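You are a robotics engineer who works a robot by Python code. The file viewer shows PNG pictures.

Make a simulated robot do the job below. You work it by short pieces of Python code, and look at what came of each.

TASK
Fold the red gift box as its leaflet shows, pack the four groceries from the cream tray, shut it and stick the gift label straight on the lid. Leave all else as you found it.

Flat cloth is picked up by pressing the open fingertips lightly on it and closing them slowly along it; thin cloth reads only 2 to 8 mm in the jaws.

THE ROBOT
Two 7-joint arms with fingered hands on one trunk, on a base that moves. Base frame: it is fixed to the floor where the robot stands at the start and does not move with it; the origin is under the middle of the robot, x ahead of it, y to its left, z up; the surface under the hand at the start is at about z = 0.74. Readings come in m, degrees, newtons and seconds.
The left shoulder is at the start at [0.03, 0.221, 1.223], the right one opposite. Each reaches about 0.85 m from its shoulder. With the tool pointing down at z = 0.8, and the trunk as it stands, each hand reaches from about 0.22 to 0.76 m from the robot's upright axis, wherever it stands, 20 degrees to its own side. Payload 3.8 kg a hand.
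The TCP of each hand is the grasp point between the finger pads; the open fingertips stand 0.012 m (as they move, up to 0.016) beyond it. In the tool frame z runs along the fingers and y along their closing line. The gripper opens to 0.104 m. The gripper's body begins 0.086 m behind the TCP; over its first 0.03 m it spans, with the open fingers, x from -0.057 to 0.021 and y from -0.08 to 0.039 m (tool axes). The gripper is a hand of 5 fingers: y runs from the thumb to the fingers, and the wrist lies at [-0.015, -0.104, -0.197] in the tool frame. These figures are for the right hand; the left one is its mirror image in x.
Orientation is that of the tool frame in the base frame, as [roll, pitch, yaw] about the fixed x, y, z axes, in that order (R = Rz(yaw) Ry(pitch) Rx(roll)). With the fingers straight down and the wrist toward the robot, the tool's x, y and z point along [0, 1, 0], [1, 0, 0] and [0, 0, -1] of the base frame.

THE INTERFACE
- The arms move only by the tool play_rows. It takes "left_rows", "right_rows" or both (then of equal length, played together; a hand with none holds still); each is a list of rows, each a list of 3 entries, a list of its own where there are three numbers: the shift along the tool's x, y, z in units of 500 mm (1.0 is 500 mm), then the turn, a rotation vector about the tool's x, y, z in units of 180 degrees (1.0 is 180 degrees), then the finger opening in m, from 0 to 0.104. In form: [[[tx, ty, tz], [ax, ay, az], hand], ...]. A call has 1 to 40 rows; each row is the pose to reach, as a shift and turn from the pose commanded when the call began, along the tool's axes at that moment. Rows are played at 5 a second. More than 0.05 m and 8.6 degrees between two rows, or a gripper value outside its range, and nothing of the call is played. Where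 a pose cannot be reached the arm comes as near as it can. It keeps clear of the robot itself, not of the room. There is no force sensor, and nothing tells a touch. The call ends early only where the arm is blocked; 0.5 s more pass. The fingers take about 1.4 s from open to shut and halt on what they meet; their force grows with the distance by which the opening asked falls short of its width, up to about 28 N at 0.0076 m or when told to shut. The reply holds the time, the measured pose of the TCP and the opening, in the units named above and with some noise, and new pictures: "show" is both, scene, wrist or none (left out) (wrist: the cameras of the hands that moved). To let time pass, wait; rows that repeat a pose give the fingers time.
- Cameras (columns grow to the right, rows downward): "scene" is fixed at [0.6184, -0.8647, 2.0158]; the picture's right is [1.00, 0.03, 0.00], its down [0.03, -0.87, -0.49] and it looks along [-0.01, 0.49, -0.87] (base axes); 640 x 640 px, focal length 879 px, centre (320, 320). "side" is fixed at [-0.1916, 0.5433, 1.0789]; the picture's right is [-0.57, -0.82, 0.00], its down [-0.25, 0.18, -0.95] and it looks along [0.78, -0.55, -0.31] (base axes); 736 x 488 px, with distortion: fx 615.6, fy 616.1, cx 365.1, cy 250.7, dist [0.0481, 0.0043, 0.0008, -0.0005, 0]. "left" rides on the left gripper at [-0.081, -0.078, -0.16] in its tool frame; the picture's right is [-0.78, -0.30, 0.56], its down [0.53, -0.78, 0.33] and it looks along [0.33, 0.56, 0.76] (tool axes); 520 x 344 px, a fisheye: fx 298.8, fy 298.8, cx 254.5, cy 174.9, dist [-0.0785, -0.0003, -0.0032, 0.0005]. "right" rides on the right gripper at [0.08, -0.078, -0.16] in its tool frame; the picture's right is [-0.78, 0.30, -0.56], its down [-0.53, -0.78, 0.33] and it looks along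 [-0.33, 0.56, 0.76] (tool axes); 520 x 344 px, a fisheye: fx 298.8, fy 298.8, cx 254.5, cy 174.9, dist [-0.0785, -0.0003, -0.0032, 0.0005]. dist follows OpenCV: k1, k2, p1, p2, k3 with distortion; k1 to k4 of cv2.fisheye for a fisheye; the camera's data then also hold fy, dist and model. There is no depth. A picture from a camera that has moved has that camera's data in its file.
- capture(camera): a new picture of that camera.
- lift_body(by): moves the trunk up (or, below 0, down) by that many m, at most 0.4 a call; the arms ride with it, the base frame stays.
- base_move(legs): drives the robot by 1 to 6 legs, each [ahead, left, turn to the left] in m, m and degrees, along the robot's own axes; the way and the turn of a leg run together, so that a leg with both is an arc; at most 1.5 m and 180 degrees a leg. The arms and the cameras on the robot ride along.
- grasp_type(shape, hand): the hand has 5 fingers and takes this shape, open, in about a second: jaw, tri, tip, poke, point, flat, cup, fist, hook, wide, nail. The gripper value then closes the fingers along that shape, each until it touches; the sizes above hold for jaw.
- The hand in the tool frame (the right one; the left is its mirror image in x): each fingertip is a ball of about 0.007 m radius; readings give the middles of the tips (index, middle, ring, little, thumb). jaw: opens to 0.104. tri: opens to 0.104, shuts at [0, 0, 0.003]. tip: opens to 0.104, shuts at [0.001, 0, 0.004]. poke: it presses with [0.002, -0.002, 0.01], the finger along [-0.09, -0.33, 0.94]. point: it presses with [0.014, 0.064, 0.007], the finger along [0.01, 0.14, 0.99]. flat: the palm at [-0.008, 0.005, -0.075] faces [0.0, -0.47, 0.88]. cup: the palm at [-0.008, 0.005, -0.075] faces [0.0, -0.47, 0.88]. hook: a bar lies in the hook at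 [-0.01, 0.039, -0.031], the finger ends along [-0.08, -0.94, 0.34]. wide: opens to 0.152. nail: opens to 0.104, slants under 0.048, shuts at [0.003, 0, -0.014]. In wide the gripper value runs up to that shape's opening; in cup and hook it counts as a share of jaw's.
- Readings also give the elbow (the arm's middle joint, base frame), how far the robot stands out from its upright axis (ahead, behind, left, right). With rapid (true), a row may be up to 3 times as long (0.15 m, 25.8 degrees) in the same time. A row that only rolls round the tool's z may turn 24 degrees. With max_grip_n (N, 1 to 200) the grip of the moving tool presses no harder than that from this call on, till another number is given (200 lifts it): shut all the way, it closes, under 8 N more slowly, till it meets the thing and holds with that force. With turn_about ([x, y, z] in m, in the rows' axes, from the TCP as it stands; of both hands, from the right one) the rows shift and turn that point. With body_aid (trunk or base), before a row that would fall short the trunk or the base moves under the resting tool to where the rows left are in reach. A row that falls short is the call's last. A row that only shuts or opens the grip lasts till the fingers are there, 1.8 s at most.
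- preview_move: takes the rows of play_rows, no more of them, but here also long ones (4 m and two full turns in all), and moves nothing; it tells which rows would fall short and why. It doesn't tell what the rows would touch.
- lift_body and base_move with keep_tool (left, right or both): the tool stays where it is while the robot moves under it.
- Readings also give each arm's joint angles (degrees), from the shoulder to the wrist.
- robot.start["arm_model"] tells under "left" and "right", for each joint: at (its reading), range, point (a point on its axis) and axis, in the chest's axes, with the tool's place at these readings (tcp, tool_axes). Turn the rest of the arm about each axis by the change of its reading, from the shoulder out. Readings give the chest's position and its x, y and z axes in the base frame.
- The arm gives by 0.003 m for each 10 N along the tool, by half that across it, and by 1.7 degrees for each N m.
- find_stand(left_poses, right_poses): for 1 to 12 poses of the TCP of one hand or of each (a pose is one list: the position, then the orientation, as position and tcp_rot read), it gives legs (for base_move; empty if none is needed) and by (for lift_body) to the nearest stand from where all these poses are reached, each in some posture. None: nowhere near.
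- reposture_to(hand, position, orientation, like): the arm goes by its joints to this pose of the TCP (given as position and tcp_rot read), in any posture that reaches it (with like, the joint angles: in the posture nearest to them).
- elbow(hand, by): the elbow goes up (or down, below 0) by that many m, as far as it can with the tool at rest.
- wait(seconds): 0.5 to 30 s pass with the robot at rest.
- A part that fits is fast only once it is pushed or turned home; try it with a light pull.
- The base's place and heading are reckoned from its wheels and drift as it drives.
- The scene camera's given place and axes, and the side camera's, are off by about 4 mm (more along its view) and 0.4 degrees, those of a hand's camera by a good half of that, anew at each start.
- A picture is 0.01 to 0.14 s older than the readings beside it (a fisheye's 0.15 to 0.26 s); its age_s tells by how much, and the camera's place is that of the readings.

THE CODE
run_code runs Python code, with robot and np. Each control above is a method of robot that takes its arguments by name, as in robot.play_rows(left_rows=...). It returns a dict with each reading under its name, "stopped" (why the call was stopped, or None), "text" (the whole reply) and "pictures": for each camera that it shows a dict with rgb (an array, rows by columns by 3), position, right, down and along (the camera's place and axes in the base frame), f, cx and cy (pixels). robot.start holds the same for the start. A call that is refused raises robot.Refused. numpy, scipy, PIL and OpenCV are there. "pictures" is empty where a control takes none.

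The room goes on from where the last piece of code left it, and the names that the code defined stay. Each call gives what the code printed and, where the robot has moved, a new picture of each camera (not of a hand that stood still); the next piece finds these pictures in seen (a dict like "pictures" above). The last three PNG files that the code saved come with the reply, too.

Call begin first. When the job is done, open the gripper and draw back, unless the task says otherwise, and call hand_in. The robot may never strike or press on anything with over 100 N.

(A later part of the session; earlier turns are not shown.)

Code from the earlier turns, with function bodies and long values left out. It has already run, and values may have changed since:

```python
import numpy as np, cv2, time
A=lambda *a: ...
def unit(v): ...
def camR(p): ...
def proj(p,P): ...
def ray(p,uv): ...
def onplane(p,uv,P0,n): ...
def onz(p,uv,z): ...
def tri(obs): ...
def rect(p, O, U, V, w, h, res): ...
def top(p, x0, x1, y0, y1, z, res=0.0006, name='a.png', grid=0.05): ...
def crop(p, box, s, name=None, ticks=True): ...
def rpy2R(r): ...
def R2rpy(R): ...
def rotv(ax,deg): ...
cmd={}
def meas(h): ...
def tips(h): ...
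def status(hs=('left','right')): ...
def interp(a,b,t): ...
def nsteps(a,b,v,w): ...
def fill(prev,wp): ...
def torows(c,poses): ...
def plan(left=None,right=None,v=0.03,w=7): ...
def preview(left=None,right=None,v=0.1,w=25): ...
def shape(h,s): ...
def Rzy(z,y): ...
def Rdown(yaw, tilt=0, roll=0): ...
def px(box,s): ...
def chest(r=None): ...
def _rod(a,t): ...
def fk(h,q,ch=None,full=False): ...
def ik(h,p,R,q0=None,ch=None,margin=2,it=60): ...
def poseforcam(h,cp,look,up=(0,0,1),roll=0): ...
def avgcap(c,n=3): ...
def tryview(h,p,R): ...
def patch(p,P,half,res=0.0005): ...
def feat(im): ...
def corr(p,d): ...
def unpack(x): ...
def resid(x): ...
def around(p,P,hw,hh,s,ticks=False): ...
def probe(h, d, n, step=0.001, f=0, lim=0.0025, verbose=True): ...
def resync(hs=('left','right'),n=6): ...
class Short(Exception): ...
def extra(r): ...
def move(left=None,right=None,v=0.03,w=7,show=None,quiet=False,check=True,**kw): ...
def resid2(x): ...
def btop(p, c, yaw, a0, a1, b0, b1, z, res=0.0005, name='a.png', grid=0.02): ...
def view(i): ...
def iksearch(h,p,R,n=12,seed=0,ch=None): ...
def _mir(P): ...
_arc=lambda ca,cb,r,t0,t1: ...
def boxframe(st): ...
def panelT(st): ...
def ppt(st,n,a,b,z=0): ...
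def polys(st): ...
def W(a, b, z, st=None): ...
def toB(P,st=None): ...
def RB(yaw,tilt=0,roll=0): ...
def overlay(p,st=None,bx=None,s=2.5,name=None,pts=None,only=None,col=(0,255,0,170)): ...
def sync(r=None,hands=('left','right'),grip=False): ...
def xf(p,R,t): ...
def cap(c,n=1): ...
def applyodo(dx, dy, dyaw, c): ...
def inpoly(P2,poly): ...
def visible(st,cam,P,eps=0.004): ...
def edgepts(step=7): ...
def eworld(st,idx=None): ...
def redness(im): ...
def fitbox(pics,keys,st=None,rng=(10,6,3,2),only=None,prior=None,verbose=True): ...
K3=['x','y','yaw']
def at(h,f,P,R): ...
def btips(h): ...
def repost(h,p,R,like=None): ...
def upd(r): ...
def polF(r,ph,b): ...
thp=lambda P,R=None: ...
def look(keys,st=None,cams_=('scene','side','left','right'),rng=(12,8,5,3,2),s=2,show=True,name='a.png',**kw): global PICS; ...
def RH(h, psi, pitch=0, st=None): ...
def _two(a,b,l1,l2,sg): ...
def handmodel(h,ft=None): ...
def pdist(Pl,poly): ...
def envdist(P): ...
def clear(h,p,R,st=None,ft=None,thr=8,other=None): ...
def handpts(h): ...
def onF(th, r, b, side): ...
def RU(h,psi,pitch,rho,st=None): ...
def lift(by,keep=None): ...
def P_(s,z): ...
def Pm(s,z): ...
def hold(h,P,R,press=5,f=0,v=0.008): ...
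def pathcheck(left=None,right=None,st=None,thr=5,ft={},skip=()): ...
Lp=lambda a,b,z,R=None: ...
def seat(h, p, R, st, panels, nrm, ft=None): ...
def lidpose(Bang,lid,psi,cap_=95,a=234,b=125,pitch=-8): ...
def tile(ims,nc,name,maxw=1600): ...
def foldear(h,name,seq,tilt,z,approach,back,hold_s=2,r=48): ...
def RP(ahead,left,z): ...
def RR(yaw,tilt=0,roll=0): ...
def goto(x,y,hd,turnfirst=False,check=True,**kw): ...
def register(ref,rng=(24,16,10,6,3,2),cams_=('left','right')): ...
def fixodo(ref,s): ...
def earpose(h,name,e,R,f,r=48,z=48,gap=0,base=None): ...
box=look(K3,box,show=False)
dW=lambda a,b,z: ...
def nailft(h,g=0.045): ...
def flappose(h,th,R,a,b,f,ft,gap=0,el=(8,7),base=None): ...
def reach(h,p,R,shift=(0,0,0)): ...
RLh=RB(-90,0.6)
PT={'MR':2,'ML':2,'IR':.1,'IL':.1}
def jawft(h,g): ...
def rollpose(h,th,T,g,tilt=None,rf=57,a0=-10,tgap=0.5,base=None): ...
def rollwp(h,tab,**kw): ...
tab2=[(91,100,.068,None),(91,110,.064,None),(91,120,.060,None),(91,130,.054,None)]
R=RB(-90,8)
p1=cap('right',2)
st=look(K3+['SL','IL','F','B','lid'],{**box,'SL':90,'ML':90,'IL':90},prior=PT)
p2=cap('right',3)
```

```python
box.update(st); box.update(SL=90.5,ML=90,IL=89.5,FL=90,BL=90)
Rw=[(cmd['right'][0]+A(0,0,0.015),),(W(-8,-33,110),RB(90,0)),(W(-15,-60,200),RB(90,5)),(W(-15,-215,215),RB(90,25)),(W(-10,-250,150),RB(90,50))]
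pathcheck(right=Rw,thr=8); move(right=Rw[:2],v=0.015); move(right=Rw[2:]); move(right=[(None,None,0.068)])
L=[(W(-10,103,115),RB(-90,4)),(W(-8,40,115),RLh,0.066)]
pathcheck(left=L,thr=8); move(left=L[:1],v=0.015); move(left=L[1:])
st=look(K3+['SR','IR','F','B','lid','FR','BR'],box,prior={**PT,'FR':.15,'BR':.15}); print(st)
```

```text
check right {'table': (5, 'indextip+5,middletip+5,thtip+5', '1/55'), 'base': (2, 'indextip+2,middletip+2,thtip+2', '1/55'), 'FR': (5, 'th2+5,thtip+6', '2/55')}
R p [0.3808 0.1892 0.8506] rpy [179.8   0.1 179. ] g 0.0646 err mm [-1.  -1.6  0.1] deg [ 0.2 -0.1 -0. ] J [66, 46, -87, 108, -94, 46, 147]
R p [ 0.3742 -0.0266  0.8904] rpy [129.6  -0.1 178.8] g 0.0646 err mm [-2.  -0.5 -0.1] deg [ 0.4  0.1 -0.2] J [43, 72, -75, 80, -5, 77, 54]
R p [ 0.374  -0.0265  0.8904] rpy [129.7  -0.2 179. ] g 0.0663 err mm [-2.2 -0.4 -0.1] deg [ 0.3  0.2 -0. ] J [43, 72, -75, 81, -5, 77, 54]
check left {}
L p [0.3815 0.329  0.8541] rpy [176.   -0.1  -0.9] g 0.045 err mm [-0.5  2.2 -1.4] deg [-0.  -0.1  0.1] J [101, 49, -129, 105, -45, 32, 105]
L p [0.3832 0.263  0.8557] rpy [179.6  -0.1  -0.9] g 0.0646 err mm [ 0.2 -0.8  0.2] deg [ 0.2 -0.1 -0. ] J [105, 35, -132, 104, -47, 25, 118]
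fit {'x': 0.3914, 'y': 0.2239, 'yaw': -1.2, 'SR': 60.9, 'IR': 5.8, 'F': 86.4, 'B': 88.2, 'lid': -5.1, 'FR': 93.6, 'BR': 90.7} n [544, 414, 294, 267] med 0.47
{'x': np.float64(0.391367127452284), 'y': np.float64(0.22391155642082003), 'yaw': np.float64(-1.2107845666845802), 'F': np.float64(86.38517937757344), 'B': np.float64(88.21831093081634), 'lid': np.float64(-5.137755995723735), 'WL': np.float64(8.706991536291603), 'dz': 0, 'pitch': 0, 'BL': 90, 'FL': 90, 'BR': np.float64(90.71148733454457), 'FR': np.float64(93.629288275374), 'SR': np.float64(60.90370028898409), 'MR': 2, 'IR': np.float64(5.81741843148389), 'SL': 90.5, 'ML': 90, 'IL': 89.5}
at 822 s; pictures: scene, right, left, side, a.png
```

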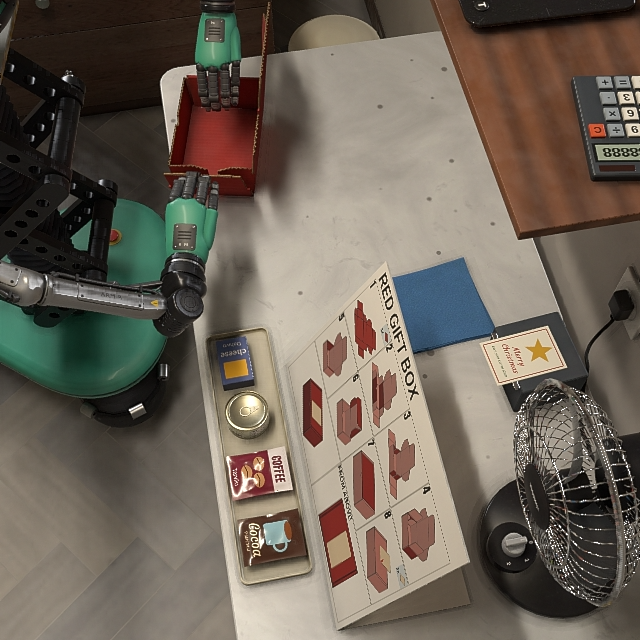

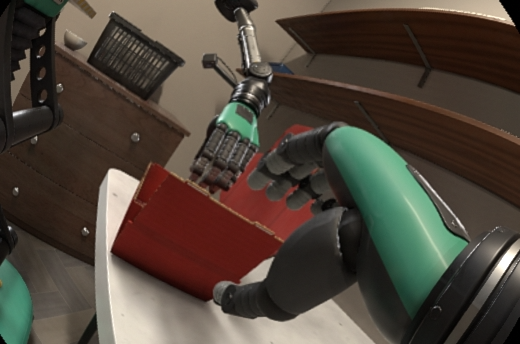

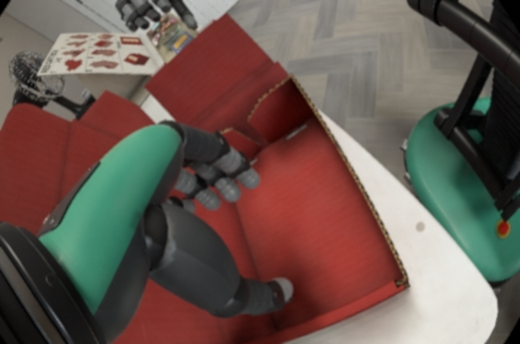

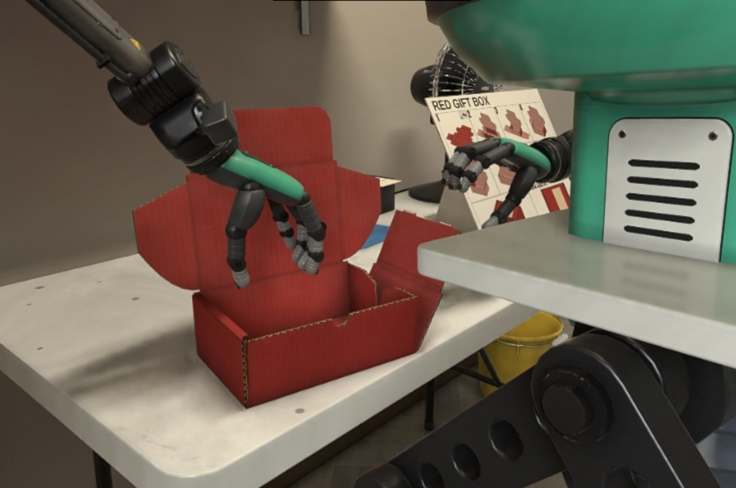

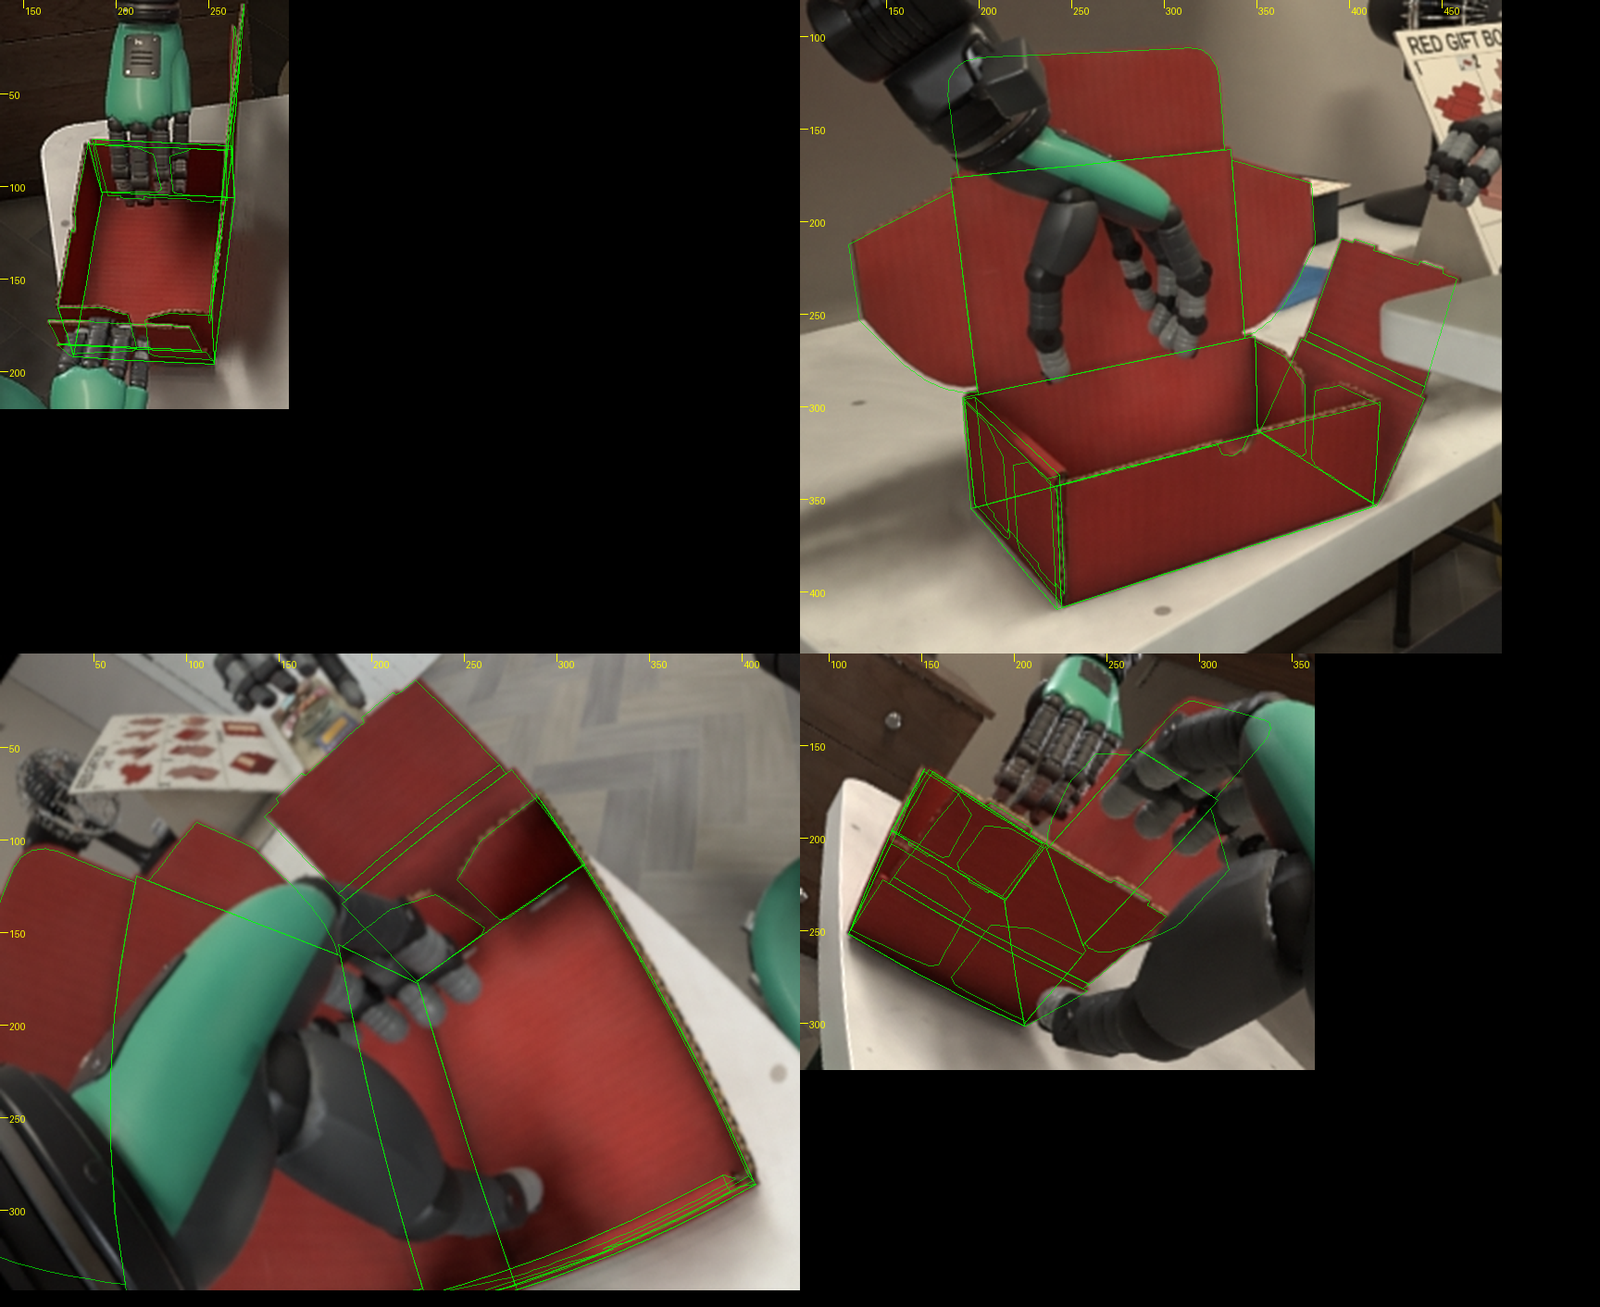

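```python
box.update(st)
pH,_=at('left',0,W(-14,0,10.3),RLh); pathcheck(left=[(pH,RLh)],thr=8)
hold('left',W(-14,0,10.3),RLh,press=7); print(btips('left'))
tab1=[(61,8,.068,68),(72,12,.068,66),(82,14,.068,62),(91,18,.068,60),(91,30,.068,58),(91,40,.068,56),(91,50,.068,None),(91,60,.068,None),(91,75,.068,None),(91,90,.068,None)]
for t in tab1:
    p,R,s2,ft,ti=rollpose('right',*t,rf=56,tgap=1.0)
    print(t,'tilt %.0f'%ti,np.round(toB(p+R@ft[1])),np.round(toB(p+R@ft[4])),clear('right',p,R,s2,ft=ft,other=cmd['left'][:2],thr=7))
wp=[rollpose('right',*t,rf=56,tgap=1.0)[:2] for t in tab1]
print(preview(right=[(wp[0][0]+dW(0,-15,0),wp[0][1])]+wp)['text'][:200])
```

```text
check left {'ML': (-1, 'th1-1,th2+2', '11/13'), 'IL': (-2, 'th1-2,th2+0,thtip+1', '12/13'), 'SL': (5, 'th1+5,th2+7', '12/13'), 'FL': (3, 'th1+3,th2+5,thtip+6', '13/13'), 'base': (-1, 'middletip-1,indextip+0,thtip+0', '13/13'), 'table': (2, 'middletip+2,indextip+3,thtip+3', '13/13')}
L p [0.3832 0.2645 0.7547] rpy [179.5  -0.2  -0.9] g 0.0645 err mm [-0.1 -0.4  7.9] deg [ 0.1 -0.2 -0. ] J [88, 31, -129, 91, -47, 22, 108]
[[-15.    0.9  10.7]
 [  2.6   1.4  11.1]
 [ 18.8   0.4  14. ]
 [ 33.2  -0.6  26.7]
 [ -9.2  82.4  11.1]]
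(61, 8, 0.068, 68) tilt 68 [   1. -176.  123.] [ -10. -208.   48.] IR:indextip+0,middletip+0,ringtip+2
(72, 12, 0.068, 66) tilt 66 [   1. -148.  135.] [ -10. -182.   61.] IR:indextip+0,middletip+0,ringtip+3
(82, 14, 0.068, 62) tilt 62 [   1. -122.  140.] [ -10. -162.   68.] IR:indextip+0,middletip+0,ringtip+3
(91, 18, 0.068, 60) tilt 60 [  1. -96. 140.] [ -10. -138.   69.] IR:indextip+0,middletip+0,ringtip+4
(91, 30, 0.068, 58) tilt 58 [  1. -84. 136.] [ -10. -128.   67.] IR:indextip+0,middletip+0,ringtip+4
(91, 40, 0.068, 56) tilt 56 [  1. -74. 131.] [ -10. -121.   64.] SR:thtip+4 | IR:indextip+0,middletip+0,ringtip+4
(91, 50, 0.068, None) tilt 49 [  1. -66. 125.] [ -10. -120.   64.] SR:thtip+3 | IR:indextip+0,middletip+0,ringtip+4
(91, 60, 0.068, None) tilt 42 [  1. -58. 118.] [ -10. -120.   63.] SR:thtip+3 | IR:indextip+0,middletip+0,ringtip+4
(91, 75, 0.068, None) tilt 33 [  1. -50. 104.] [ -10. -120.   61.] SR:thtip+3 | IR:indextip+0,middletip+0,ringtip+4
(91, 90, 0.068, None) tilt 26 [  1. -46.  89.] [ -10. -120.   54.] SR:thtip+3 | IR:indextip+0,middletip+0,ringtip+4
every row is in reach
right fingertips at the last pose, as now bent (base frame): [[0.373, 0.178, 0.831], [0.39, 0.177, 0.831], [0.407, 0.175, 0.834], [0.421, 0.169, 0.845], [0.378, 0.103, 0.795]]
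at 825 s; pictures: scene, left, side
```

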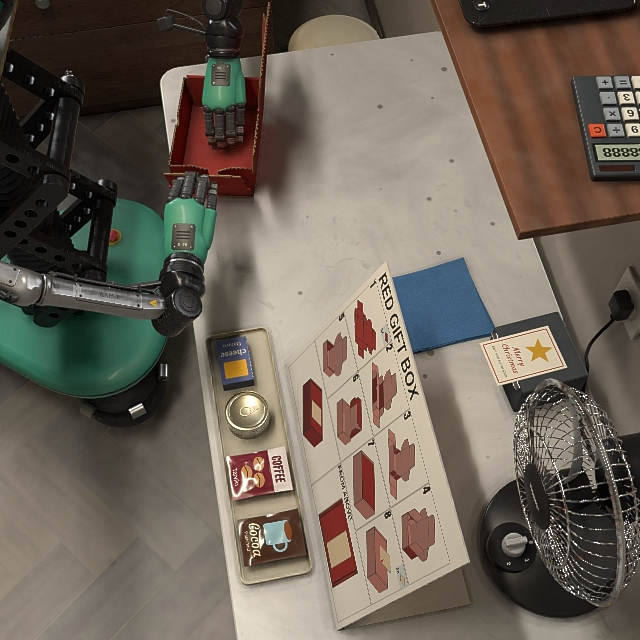

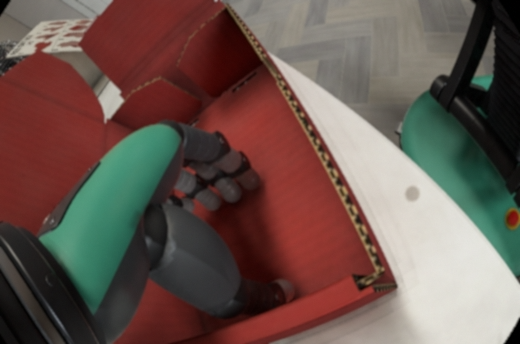

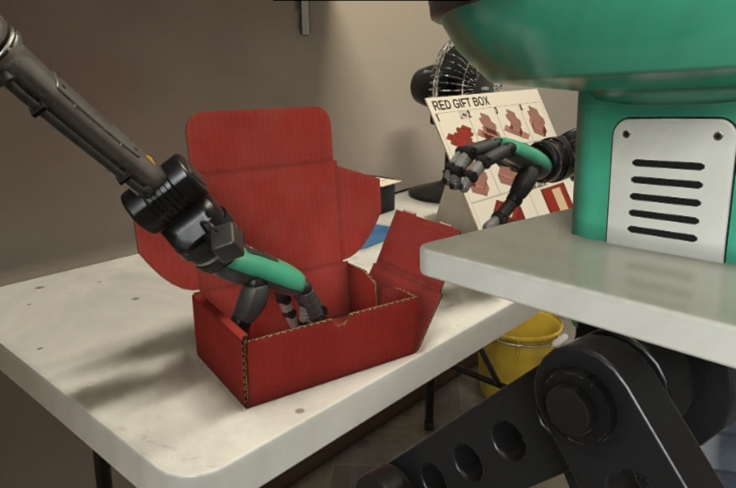

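```python
move(right=[(wp[0][0]+dW(0,-15,0),wp[0][1])],v=0.015)
move(right=wp[:4],v=0.005,w=2)
st=look(K3+['SR','IR'],{**box,'SR':91,'MR':10,'IR':8},prior=PT,show=False); print(st)
move(right=wp[4:],v=0.0035,w=1.5)
st=look(K3+['SR','IR'],{**box,'SR':91,'MR':50,'IR':40},prior=PT); print(st); print(btips('right'))
```

```text
R p [0.3764 0.0131 0.8267] rpy [111.8   0.  178.7] g 0.0658 err mm [-0.5 -0.8 -0.5] deg [ 0.2 -0.  -0.1] J [36, 48, -74, 52, 3, 95, 44]
R p [0.3793 0.1031 0.8461] rpy [119.7   0.  178.6] g 0.0658 err mm [ 0.4 -1.3 -0.6] deg [ 0.3 -0.  -0.2] J [38, 53, -75, 76, -2, 70, 47]
fit {'x': 0.3907, 'y': 0.222, 'yaw': -0.7, 'SR': 96.6, 'IR': -1.3} n [516, 421, 210, 174] med 0.49
{'x': np.float64(0.39074969453646013), 'y': np.float64(0.2219721657106752), 'yaw': np.float64(-0.7064650763808418), 'F': np.float64(86.38517937757344), 'B': np.float64(88.21831093081634), 'lid': np.float64(-5.137755995723735), 'WL': np.float64(8.706991536291603), 'dz': 0, 'pitch': 0, 'BL': 90, 'FL': 90, 'BR': np.float64(90.71148733454457), 'FR': np.float64(93.629288275374), 'SR': np.float64(96.61222166426836), 'MR': 10, 'IR': np.float64(-1.2750555310189415), 'SL': 90.5, 'ML': 90, 'IL': 89.5}
R p [0.3803 0.1392 0.8172] rpy [153.4   0.1 178.5] g 0.0656 err mm [ 0.7 -0.8  2.2] deg [ 0.2 -0.1 -0.3] J [58, 58, -92, 97, -32, 35, 77]
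fit {'x': 0.3908, 'y': 0.2221, 'yaw': -0.9, 'SR': 91.8, 'IR': 34.7} n [525, 395, 190, 239] med 0.48
{'x': np.float64(0.39081304062114725), 'y': np.float64(0.22206831660432488), 'yaw': np.float64(-0.9385436347863202), 'F': np.float64(86.38517937757344), 'B': np.float64(88.21831093081634), 'lid': np.float64(-5.137755995723735), 'WL': np.float64(8.706991536291603), 'dz': 0, 'pitch': 0, 'BL': 90, 'FL': 90, 'BR': np.float64(90.71148733454457), 'FR': np.float64(93.629288275374), 'SR': np.float64(91.82130203872877), 'MR': 50, 'IR': np.float64(34.717599502498615), 'SL': 90.5, 'ML': 90, 'IL': 89.5}
[[ -14.9  -46.6   91.2]
 [   1.4  -46.7   92.2]
 [  18.   -47.8   94.5]
 [  32.6  -54.8  105.1]
 [  -9.1 -120.9   54.7]]
at 837 s; pictures: scene, right, side, a.png
```

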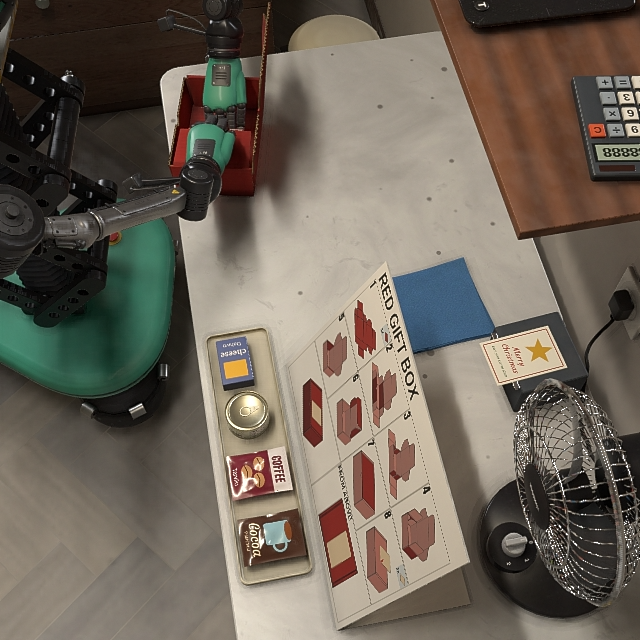

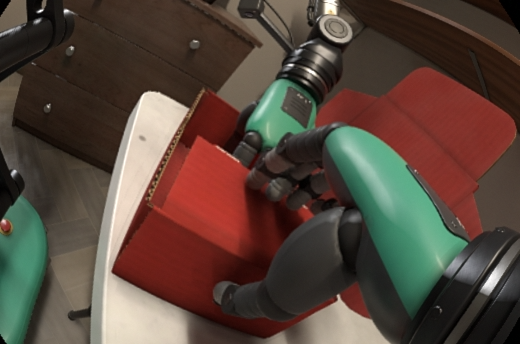

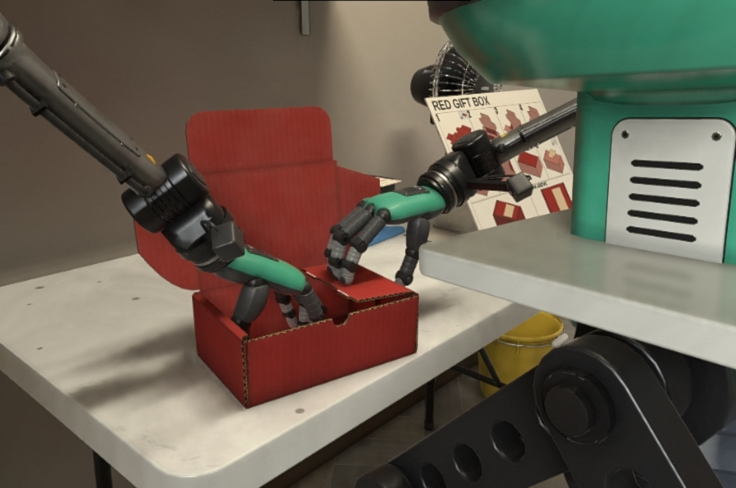

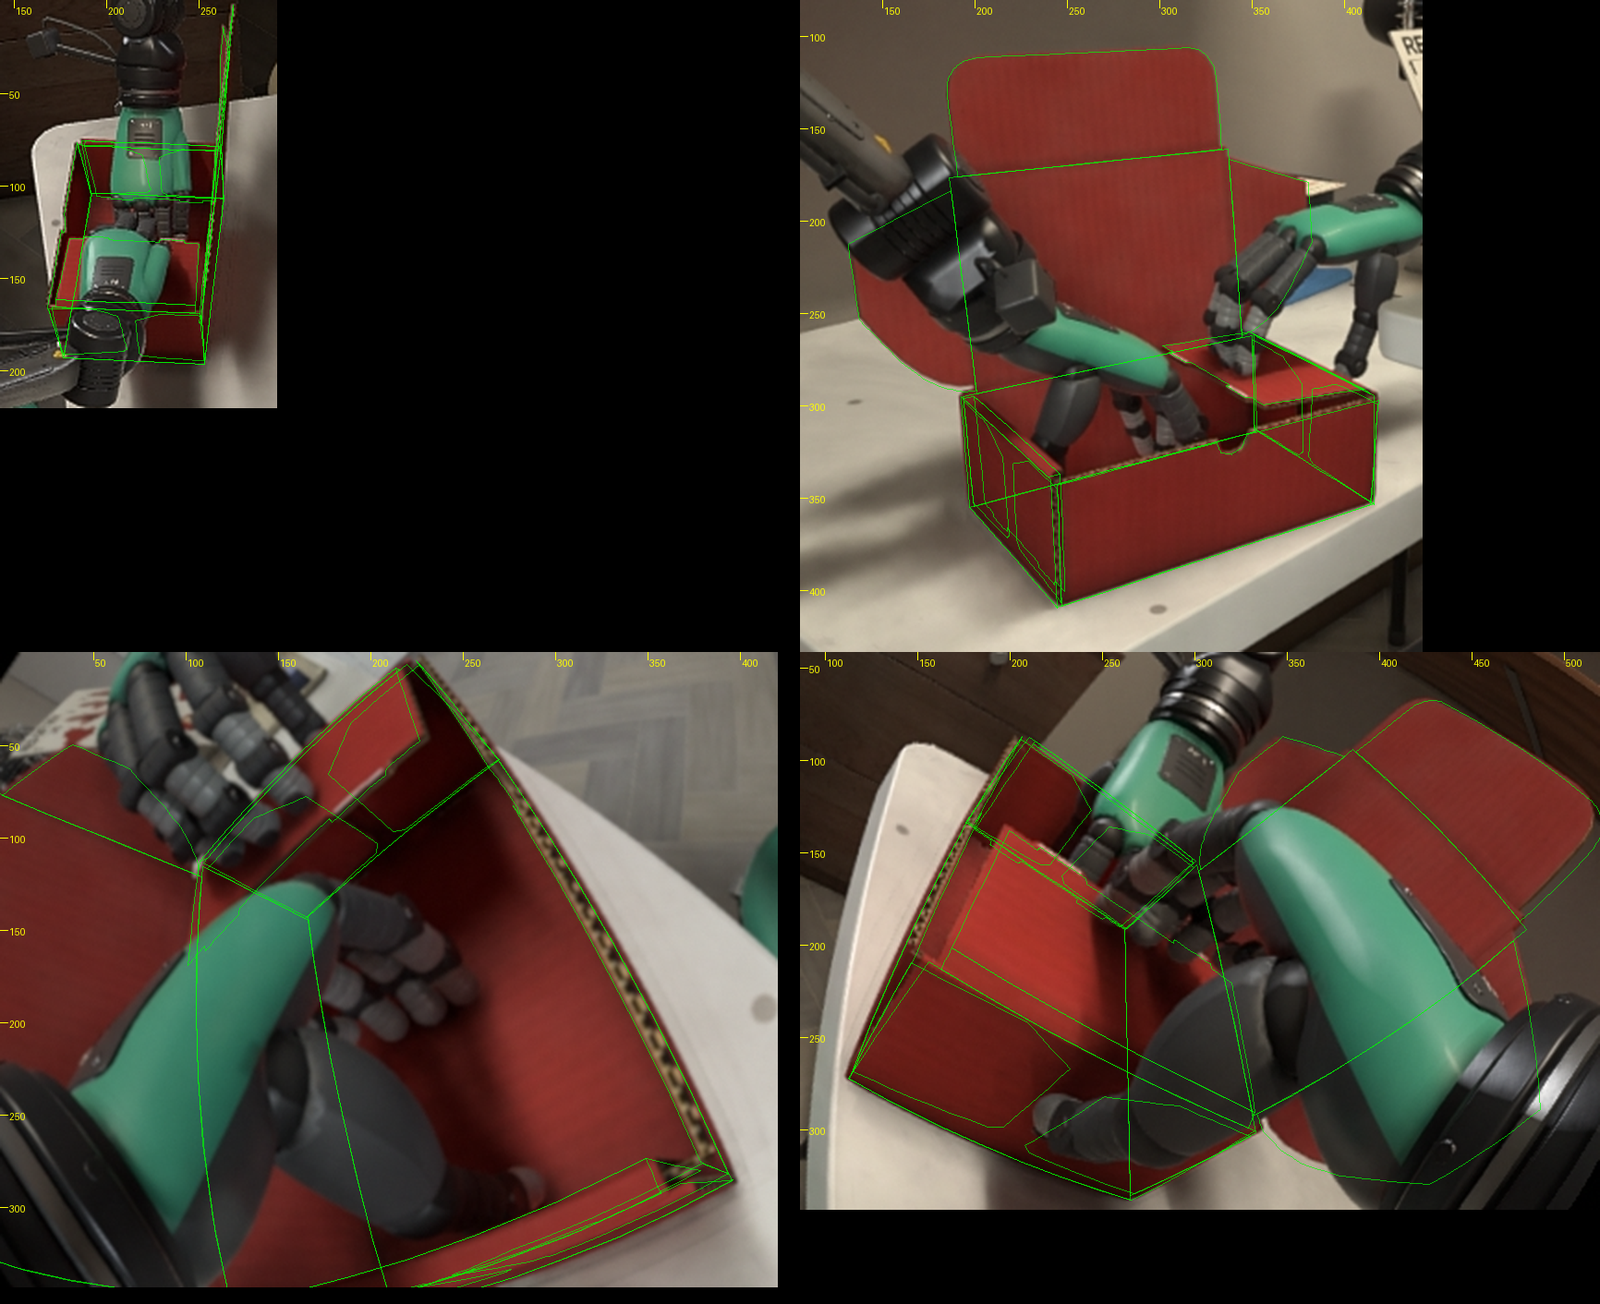

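```python
box.update(x=0.3908,y=0.2228,yaw=-0.9)
tab2=[(91,100,.068,None),(91,110,.064,None),(91,120,.060,None),(91,130,.054,None)]
move(right=rollwp('right',tab2,rf=55,tgap=1.0),v=0.002,w=1)
st=look(K3+['SR','IR'],{**box,'SR':91,'MR':71,'IR':59},prior=PT,show=False); print(st); print(btips('right'))
if abs(st['SR']+st['IR']+71-221)<12 and abs(st['yaw']-box['yaw'])<2:
    tab3=[(91,140,.047,None),(91,150,.040,None),(91,160,.032,None)]
    move(right=rollwp('right',tab3,rf=55,tgap=1.0),v=0.0012,w=0.7)
    st=look(K3+['SR','IR','F','B','lid'],{**box,'SR':91,'MR':85,'IR':75},prior=PT); print(st); print(btips('right'))
```

```text
R p [0.3799 0.1361 0.7864] rpy [164.8   0.2 179.2] g 0.0541 err mm [0.5 0.4 1.1] deg [ 0.4 -0.2  0.1] J [69, 54, -105, 97, -43, 29, 91]
fit {'x': 0.3904, 'y': 0.222, 'yaw': -1.3, 'SR': 89.9, 'IR': 54.6} n [521, 366, 148, 200] med 0.52
{'x': np.float64(0.3904444588093425), 'y': np.float64(0.22204902464652024), 'yaw': np.float64(-1.336513176525761), 'F': np.float64(86.38517937757344), 'B': np.float64(88.21831093081634), 'lid': np.float64(-5.137755995723735), 'WL': np.float64(8.706991536291603), 'dz': 0, 'pitch': 0, 'BL': 90, 'FL': 90, 'BR': np.float64(90.71148733454457), 'FR': np.float64(93.629288275374), 'SR': np.float64(89.9401736243749), 'MR': 71, 'IR': np.float64(54.616026468045185), 'SL': 90.5, 'ML': 90, 'IL': 89.5}
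[[ -15.2  -52.4   50.9]
 [   0.5  -53.    51.7]
 [  17.5  -53.7   55.4]
 [  33.3  -54.7   66.8]
 [  -8.6 -120.1   34. ]]
R p [0.3794 0.1255 0.7688] rpy [167.4   0.1 179.3] g 0.0327 err mm [0.1 0.  1.3] deg [ 0.4 -0.1  0.2] J [70, 53, -107, 96, -45, 28, 92]
fit {'x': 0.3888, 'y': 0.2229, 'yaw': -1.3, 'SR': 89.9, 'IR': 62.5, 'F': 88.3, 'B': 85.9, 'lid': 1.0} n [457, 333, 195, 212] med 0.50
{'x': np.float64(0.3888343750038416), 'y': np.float64(0.22287576893269356), 'yaw': np.float64(-1.2945447919653725), 'F': np.float64(88.25279914340078), 'B': np.float64(85.88516386201768), 'lid': np.float64(0.9927297627864392), 'WL': np.float64(8.706991536291603), 'dz': 0, 'pitch': 0, 'BL': 90, 'FL': 90, 'BR': np.float64(90.71148733454457), 'FR': np.float64(93.629288275374), 'SR': np.float64(89.88064332017714), 'MR': 85, 'IR': np.float64(62.523776564464924), 'SL': 90.5, 'ML': 90, 'IL': 89.5}
[[ -15.9  -74.7   28.9]
 [   1.   -73.    29.5]
 [  18.1  -74.4   34.6]
 [  31.7  -75.    45.2]
 [ -10.2 -121.    20. ]]
at 846 s; pictures: scene, right, side, a.png
```

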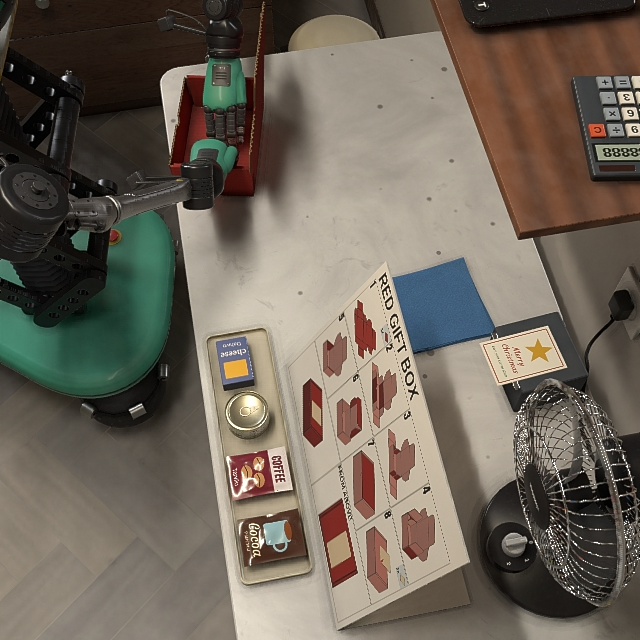

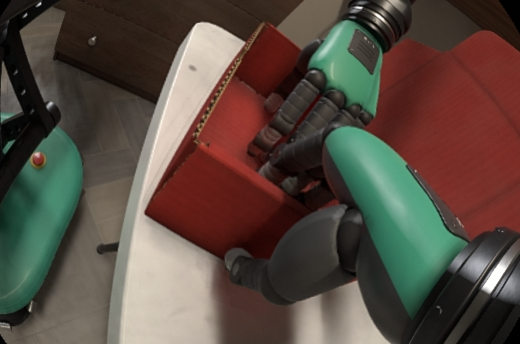

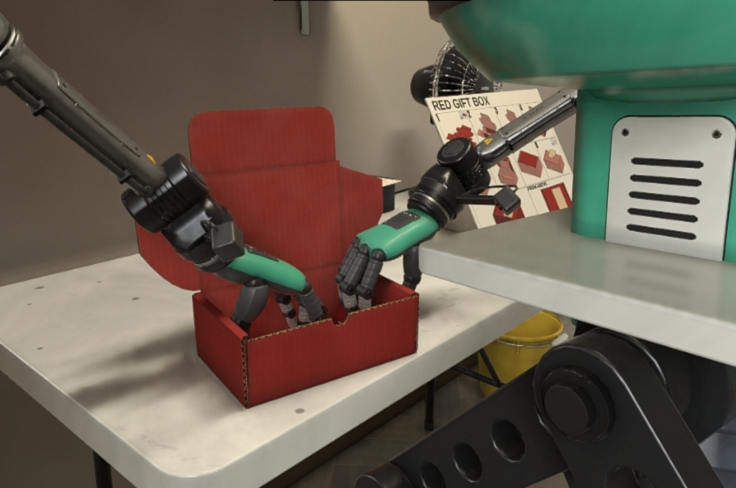

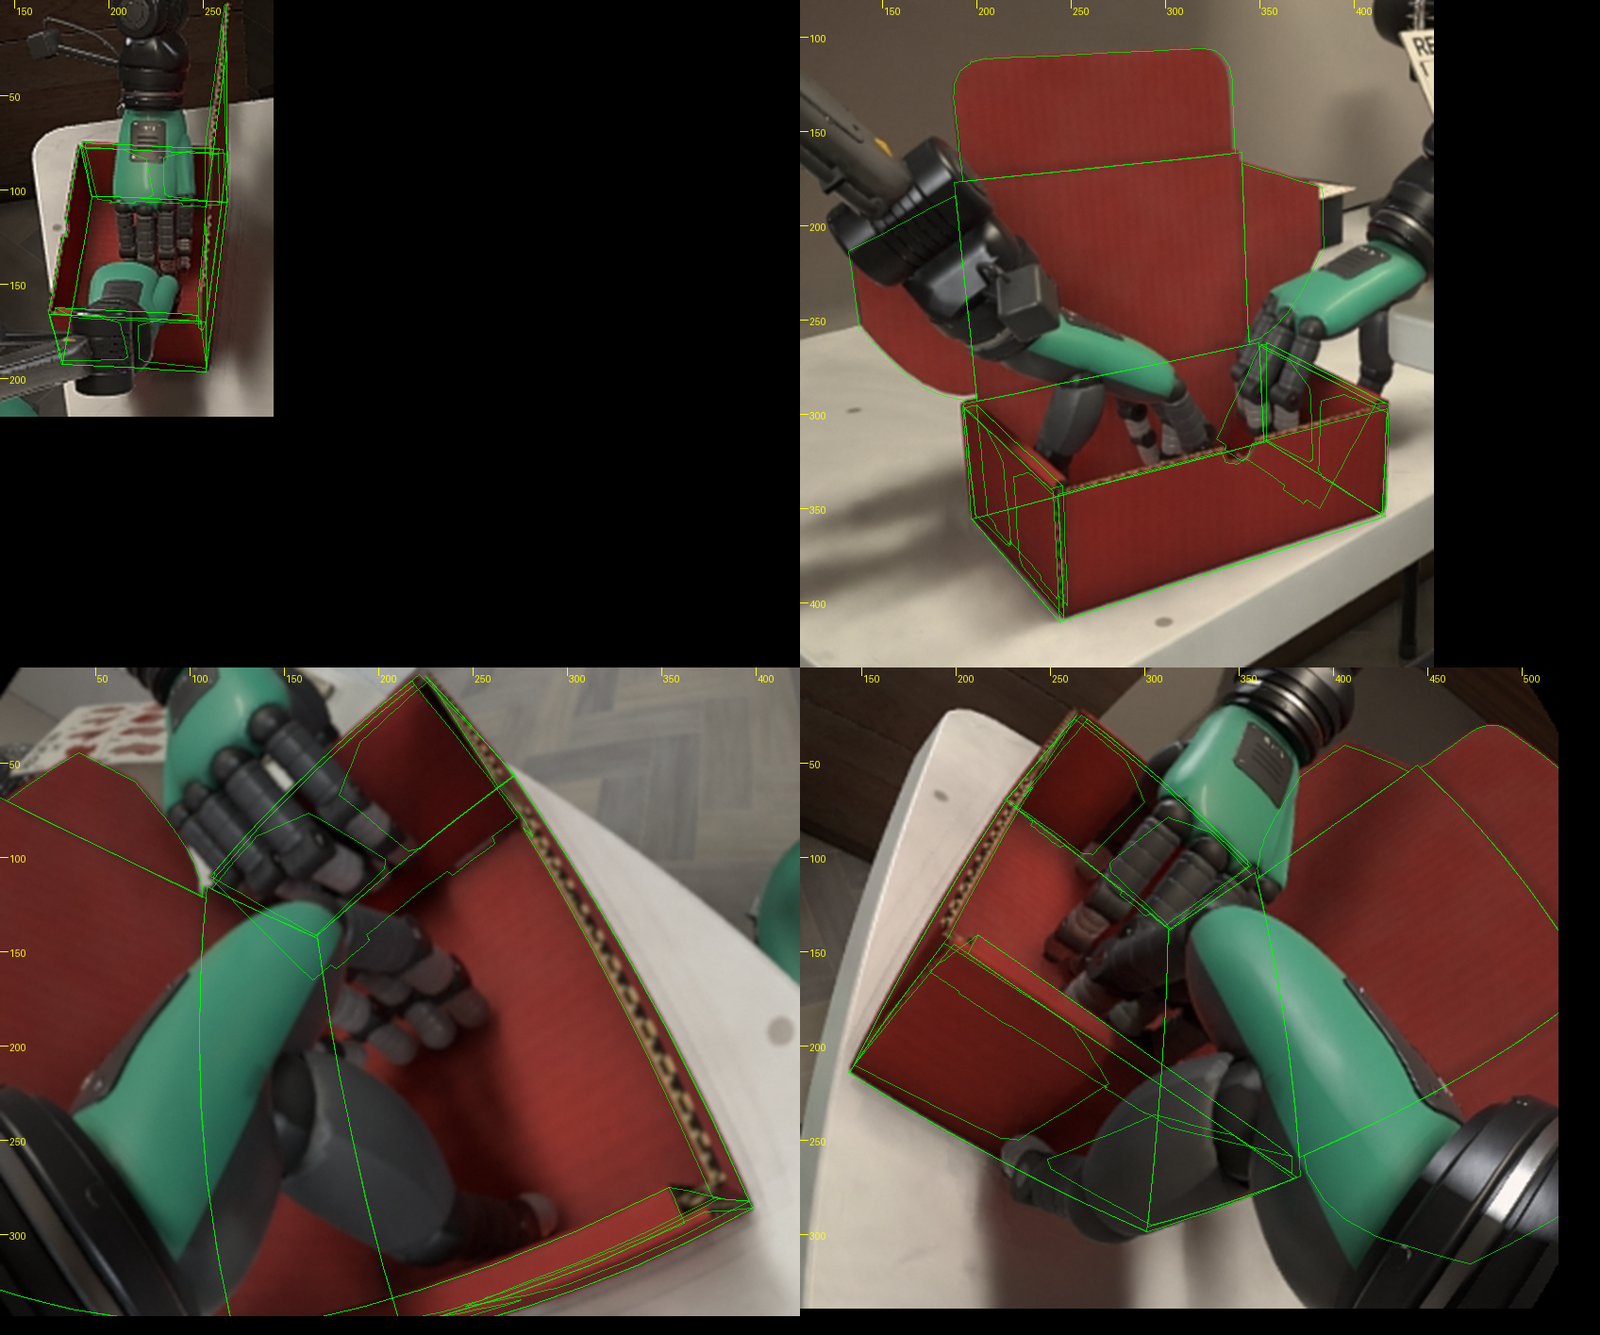

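```python
print(np.round(toB(cmd['right'][0]),1))
move(right=[(W(-10,-99.5,25),RB(90,11),0.022)],v=0.0007,w=0.5); print(btips('right'))
move(right=[(W(-10,-103.5,24),RB(90,8),0.012)],v=0.001,w=0.7); print(btips('right'))
move(right=[(None,None,0.0)],max_grip_n=28); upd(robot.wait(seconds=1.2)); status(['right']); print(btips('right'))
p1=cap('left',2)
move(right=[(W(-10,-103,25),RB(90,8),0.045)],v=0.001); upd(robot.wait(seconds=1.0))
p2=cap('left',2)
st=look(K3+['SR','IR','F','B','lid'],{**box,'SR':90,'MR':90,'IR':90,'FR':90,'BR':90},prior=PT); print(st)
tile([crop(p1,(90,0,330,180),3),crop(p2,(90,0,330,180),3)],2,'b.png')
```

```text
[-10.  -97.5  27. ]
R p [0.3782 0.125  0.7679] rpy [168.8   0.  179.2] g 0.0239 err mm [-1.1  1.6  2.4] deg [ 0.2 -0.   0.1] J [71, 52, -109, 96, -47, 28, 94]
[[ -17.2  -78.9   27.1]
 [   0.   -77.3   28.5]
 [  15.9  -79.5   30.9]
 [  31.4  -84.1   41.8]
 [ -10.9 -113.3   22.9]]
R p [0.3778 0.1226 0.7688] rpy [171.2   0.3 179.6] g 0.0208 err mm [-1.3  3.2  4.3] deg [ 0.8 -0.3  0.5] J [74, 52, -112, 97, -50, 27, 99]
[[ -16.   -81.    26.9]
 [  -1.2  -81.    28.3]
 [  15.5  -81.6   31.2]
 [  32.2  -86.2   43.1]
 [ -11.7 -113.7   24.1]]
R p [0.3777 0.1224 0.7689] rpy [171.2   0.1 179.6] g 0.0208 err mm [-1.4  3.   4.4] deg [ 0.8 -0.1  0.5] J [74, 52, -112, 97, -50, 27, 99]
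R p [0.3778 0.1224 0.7689] rpy [171.2   0.1 179.6] g 0.0208 err mm [-1.3  3.   4.4] deg [ 0.8 -0.1  0.5] J [74, 52, -112, 97, -50, 27, 99]
[[ -16.   -81.2   27. ]
 [  -1.2  -81.2   28.4]
 [  15.7  -81.3   30.7]
 [  32.3  -86.4   43. ]
 [ -11.8 -113.9   24.2]]
R p [0.3792 0.1203 0.7656] rpy [171.7   0.  179. ] g 0.0446 err mm [0.  0.4 0.1] deg [ 0.3 -0.  -0.1] J [75, 52, -113, 97, -51, 26, 100]
fit {'x': 0.3895, 'y': 0.2226, 'yaw': -1.1, 'SR': 89.5, 'IR': 77.9, 'F': 88.1, 'B': 86.8, 'lid': -0.2} n [457, 335, 199, 228] med 0.45
{'x': np.float64(0.38952074314426016), 'y': np.float64(0.2226440128330865), 'yaw': np.float64(-1.0615421436399886), 'F': np.float64(88.12963403637349), 'B': np.float64(86.80499261345084), 'lid': np.float64(-0.19507792263617832), 'WL': np.float64(8.706991536291603), 'dz': 0, 'pitch': 0, 'BL': 90, 'FL': 90, 'BR': 90, 'FR': 90, 'SR': np.float64(89.51013647558085), 'MR': 90, 'IR': np.float64(77.90763338577136), 'SL': 90.5, 'ML': 90, 'IL': 89.5}
at 853 s; pictures: scene, right, side, a.png, b.png
```

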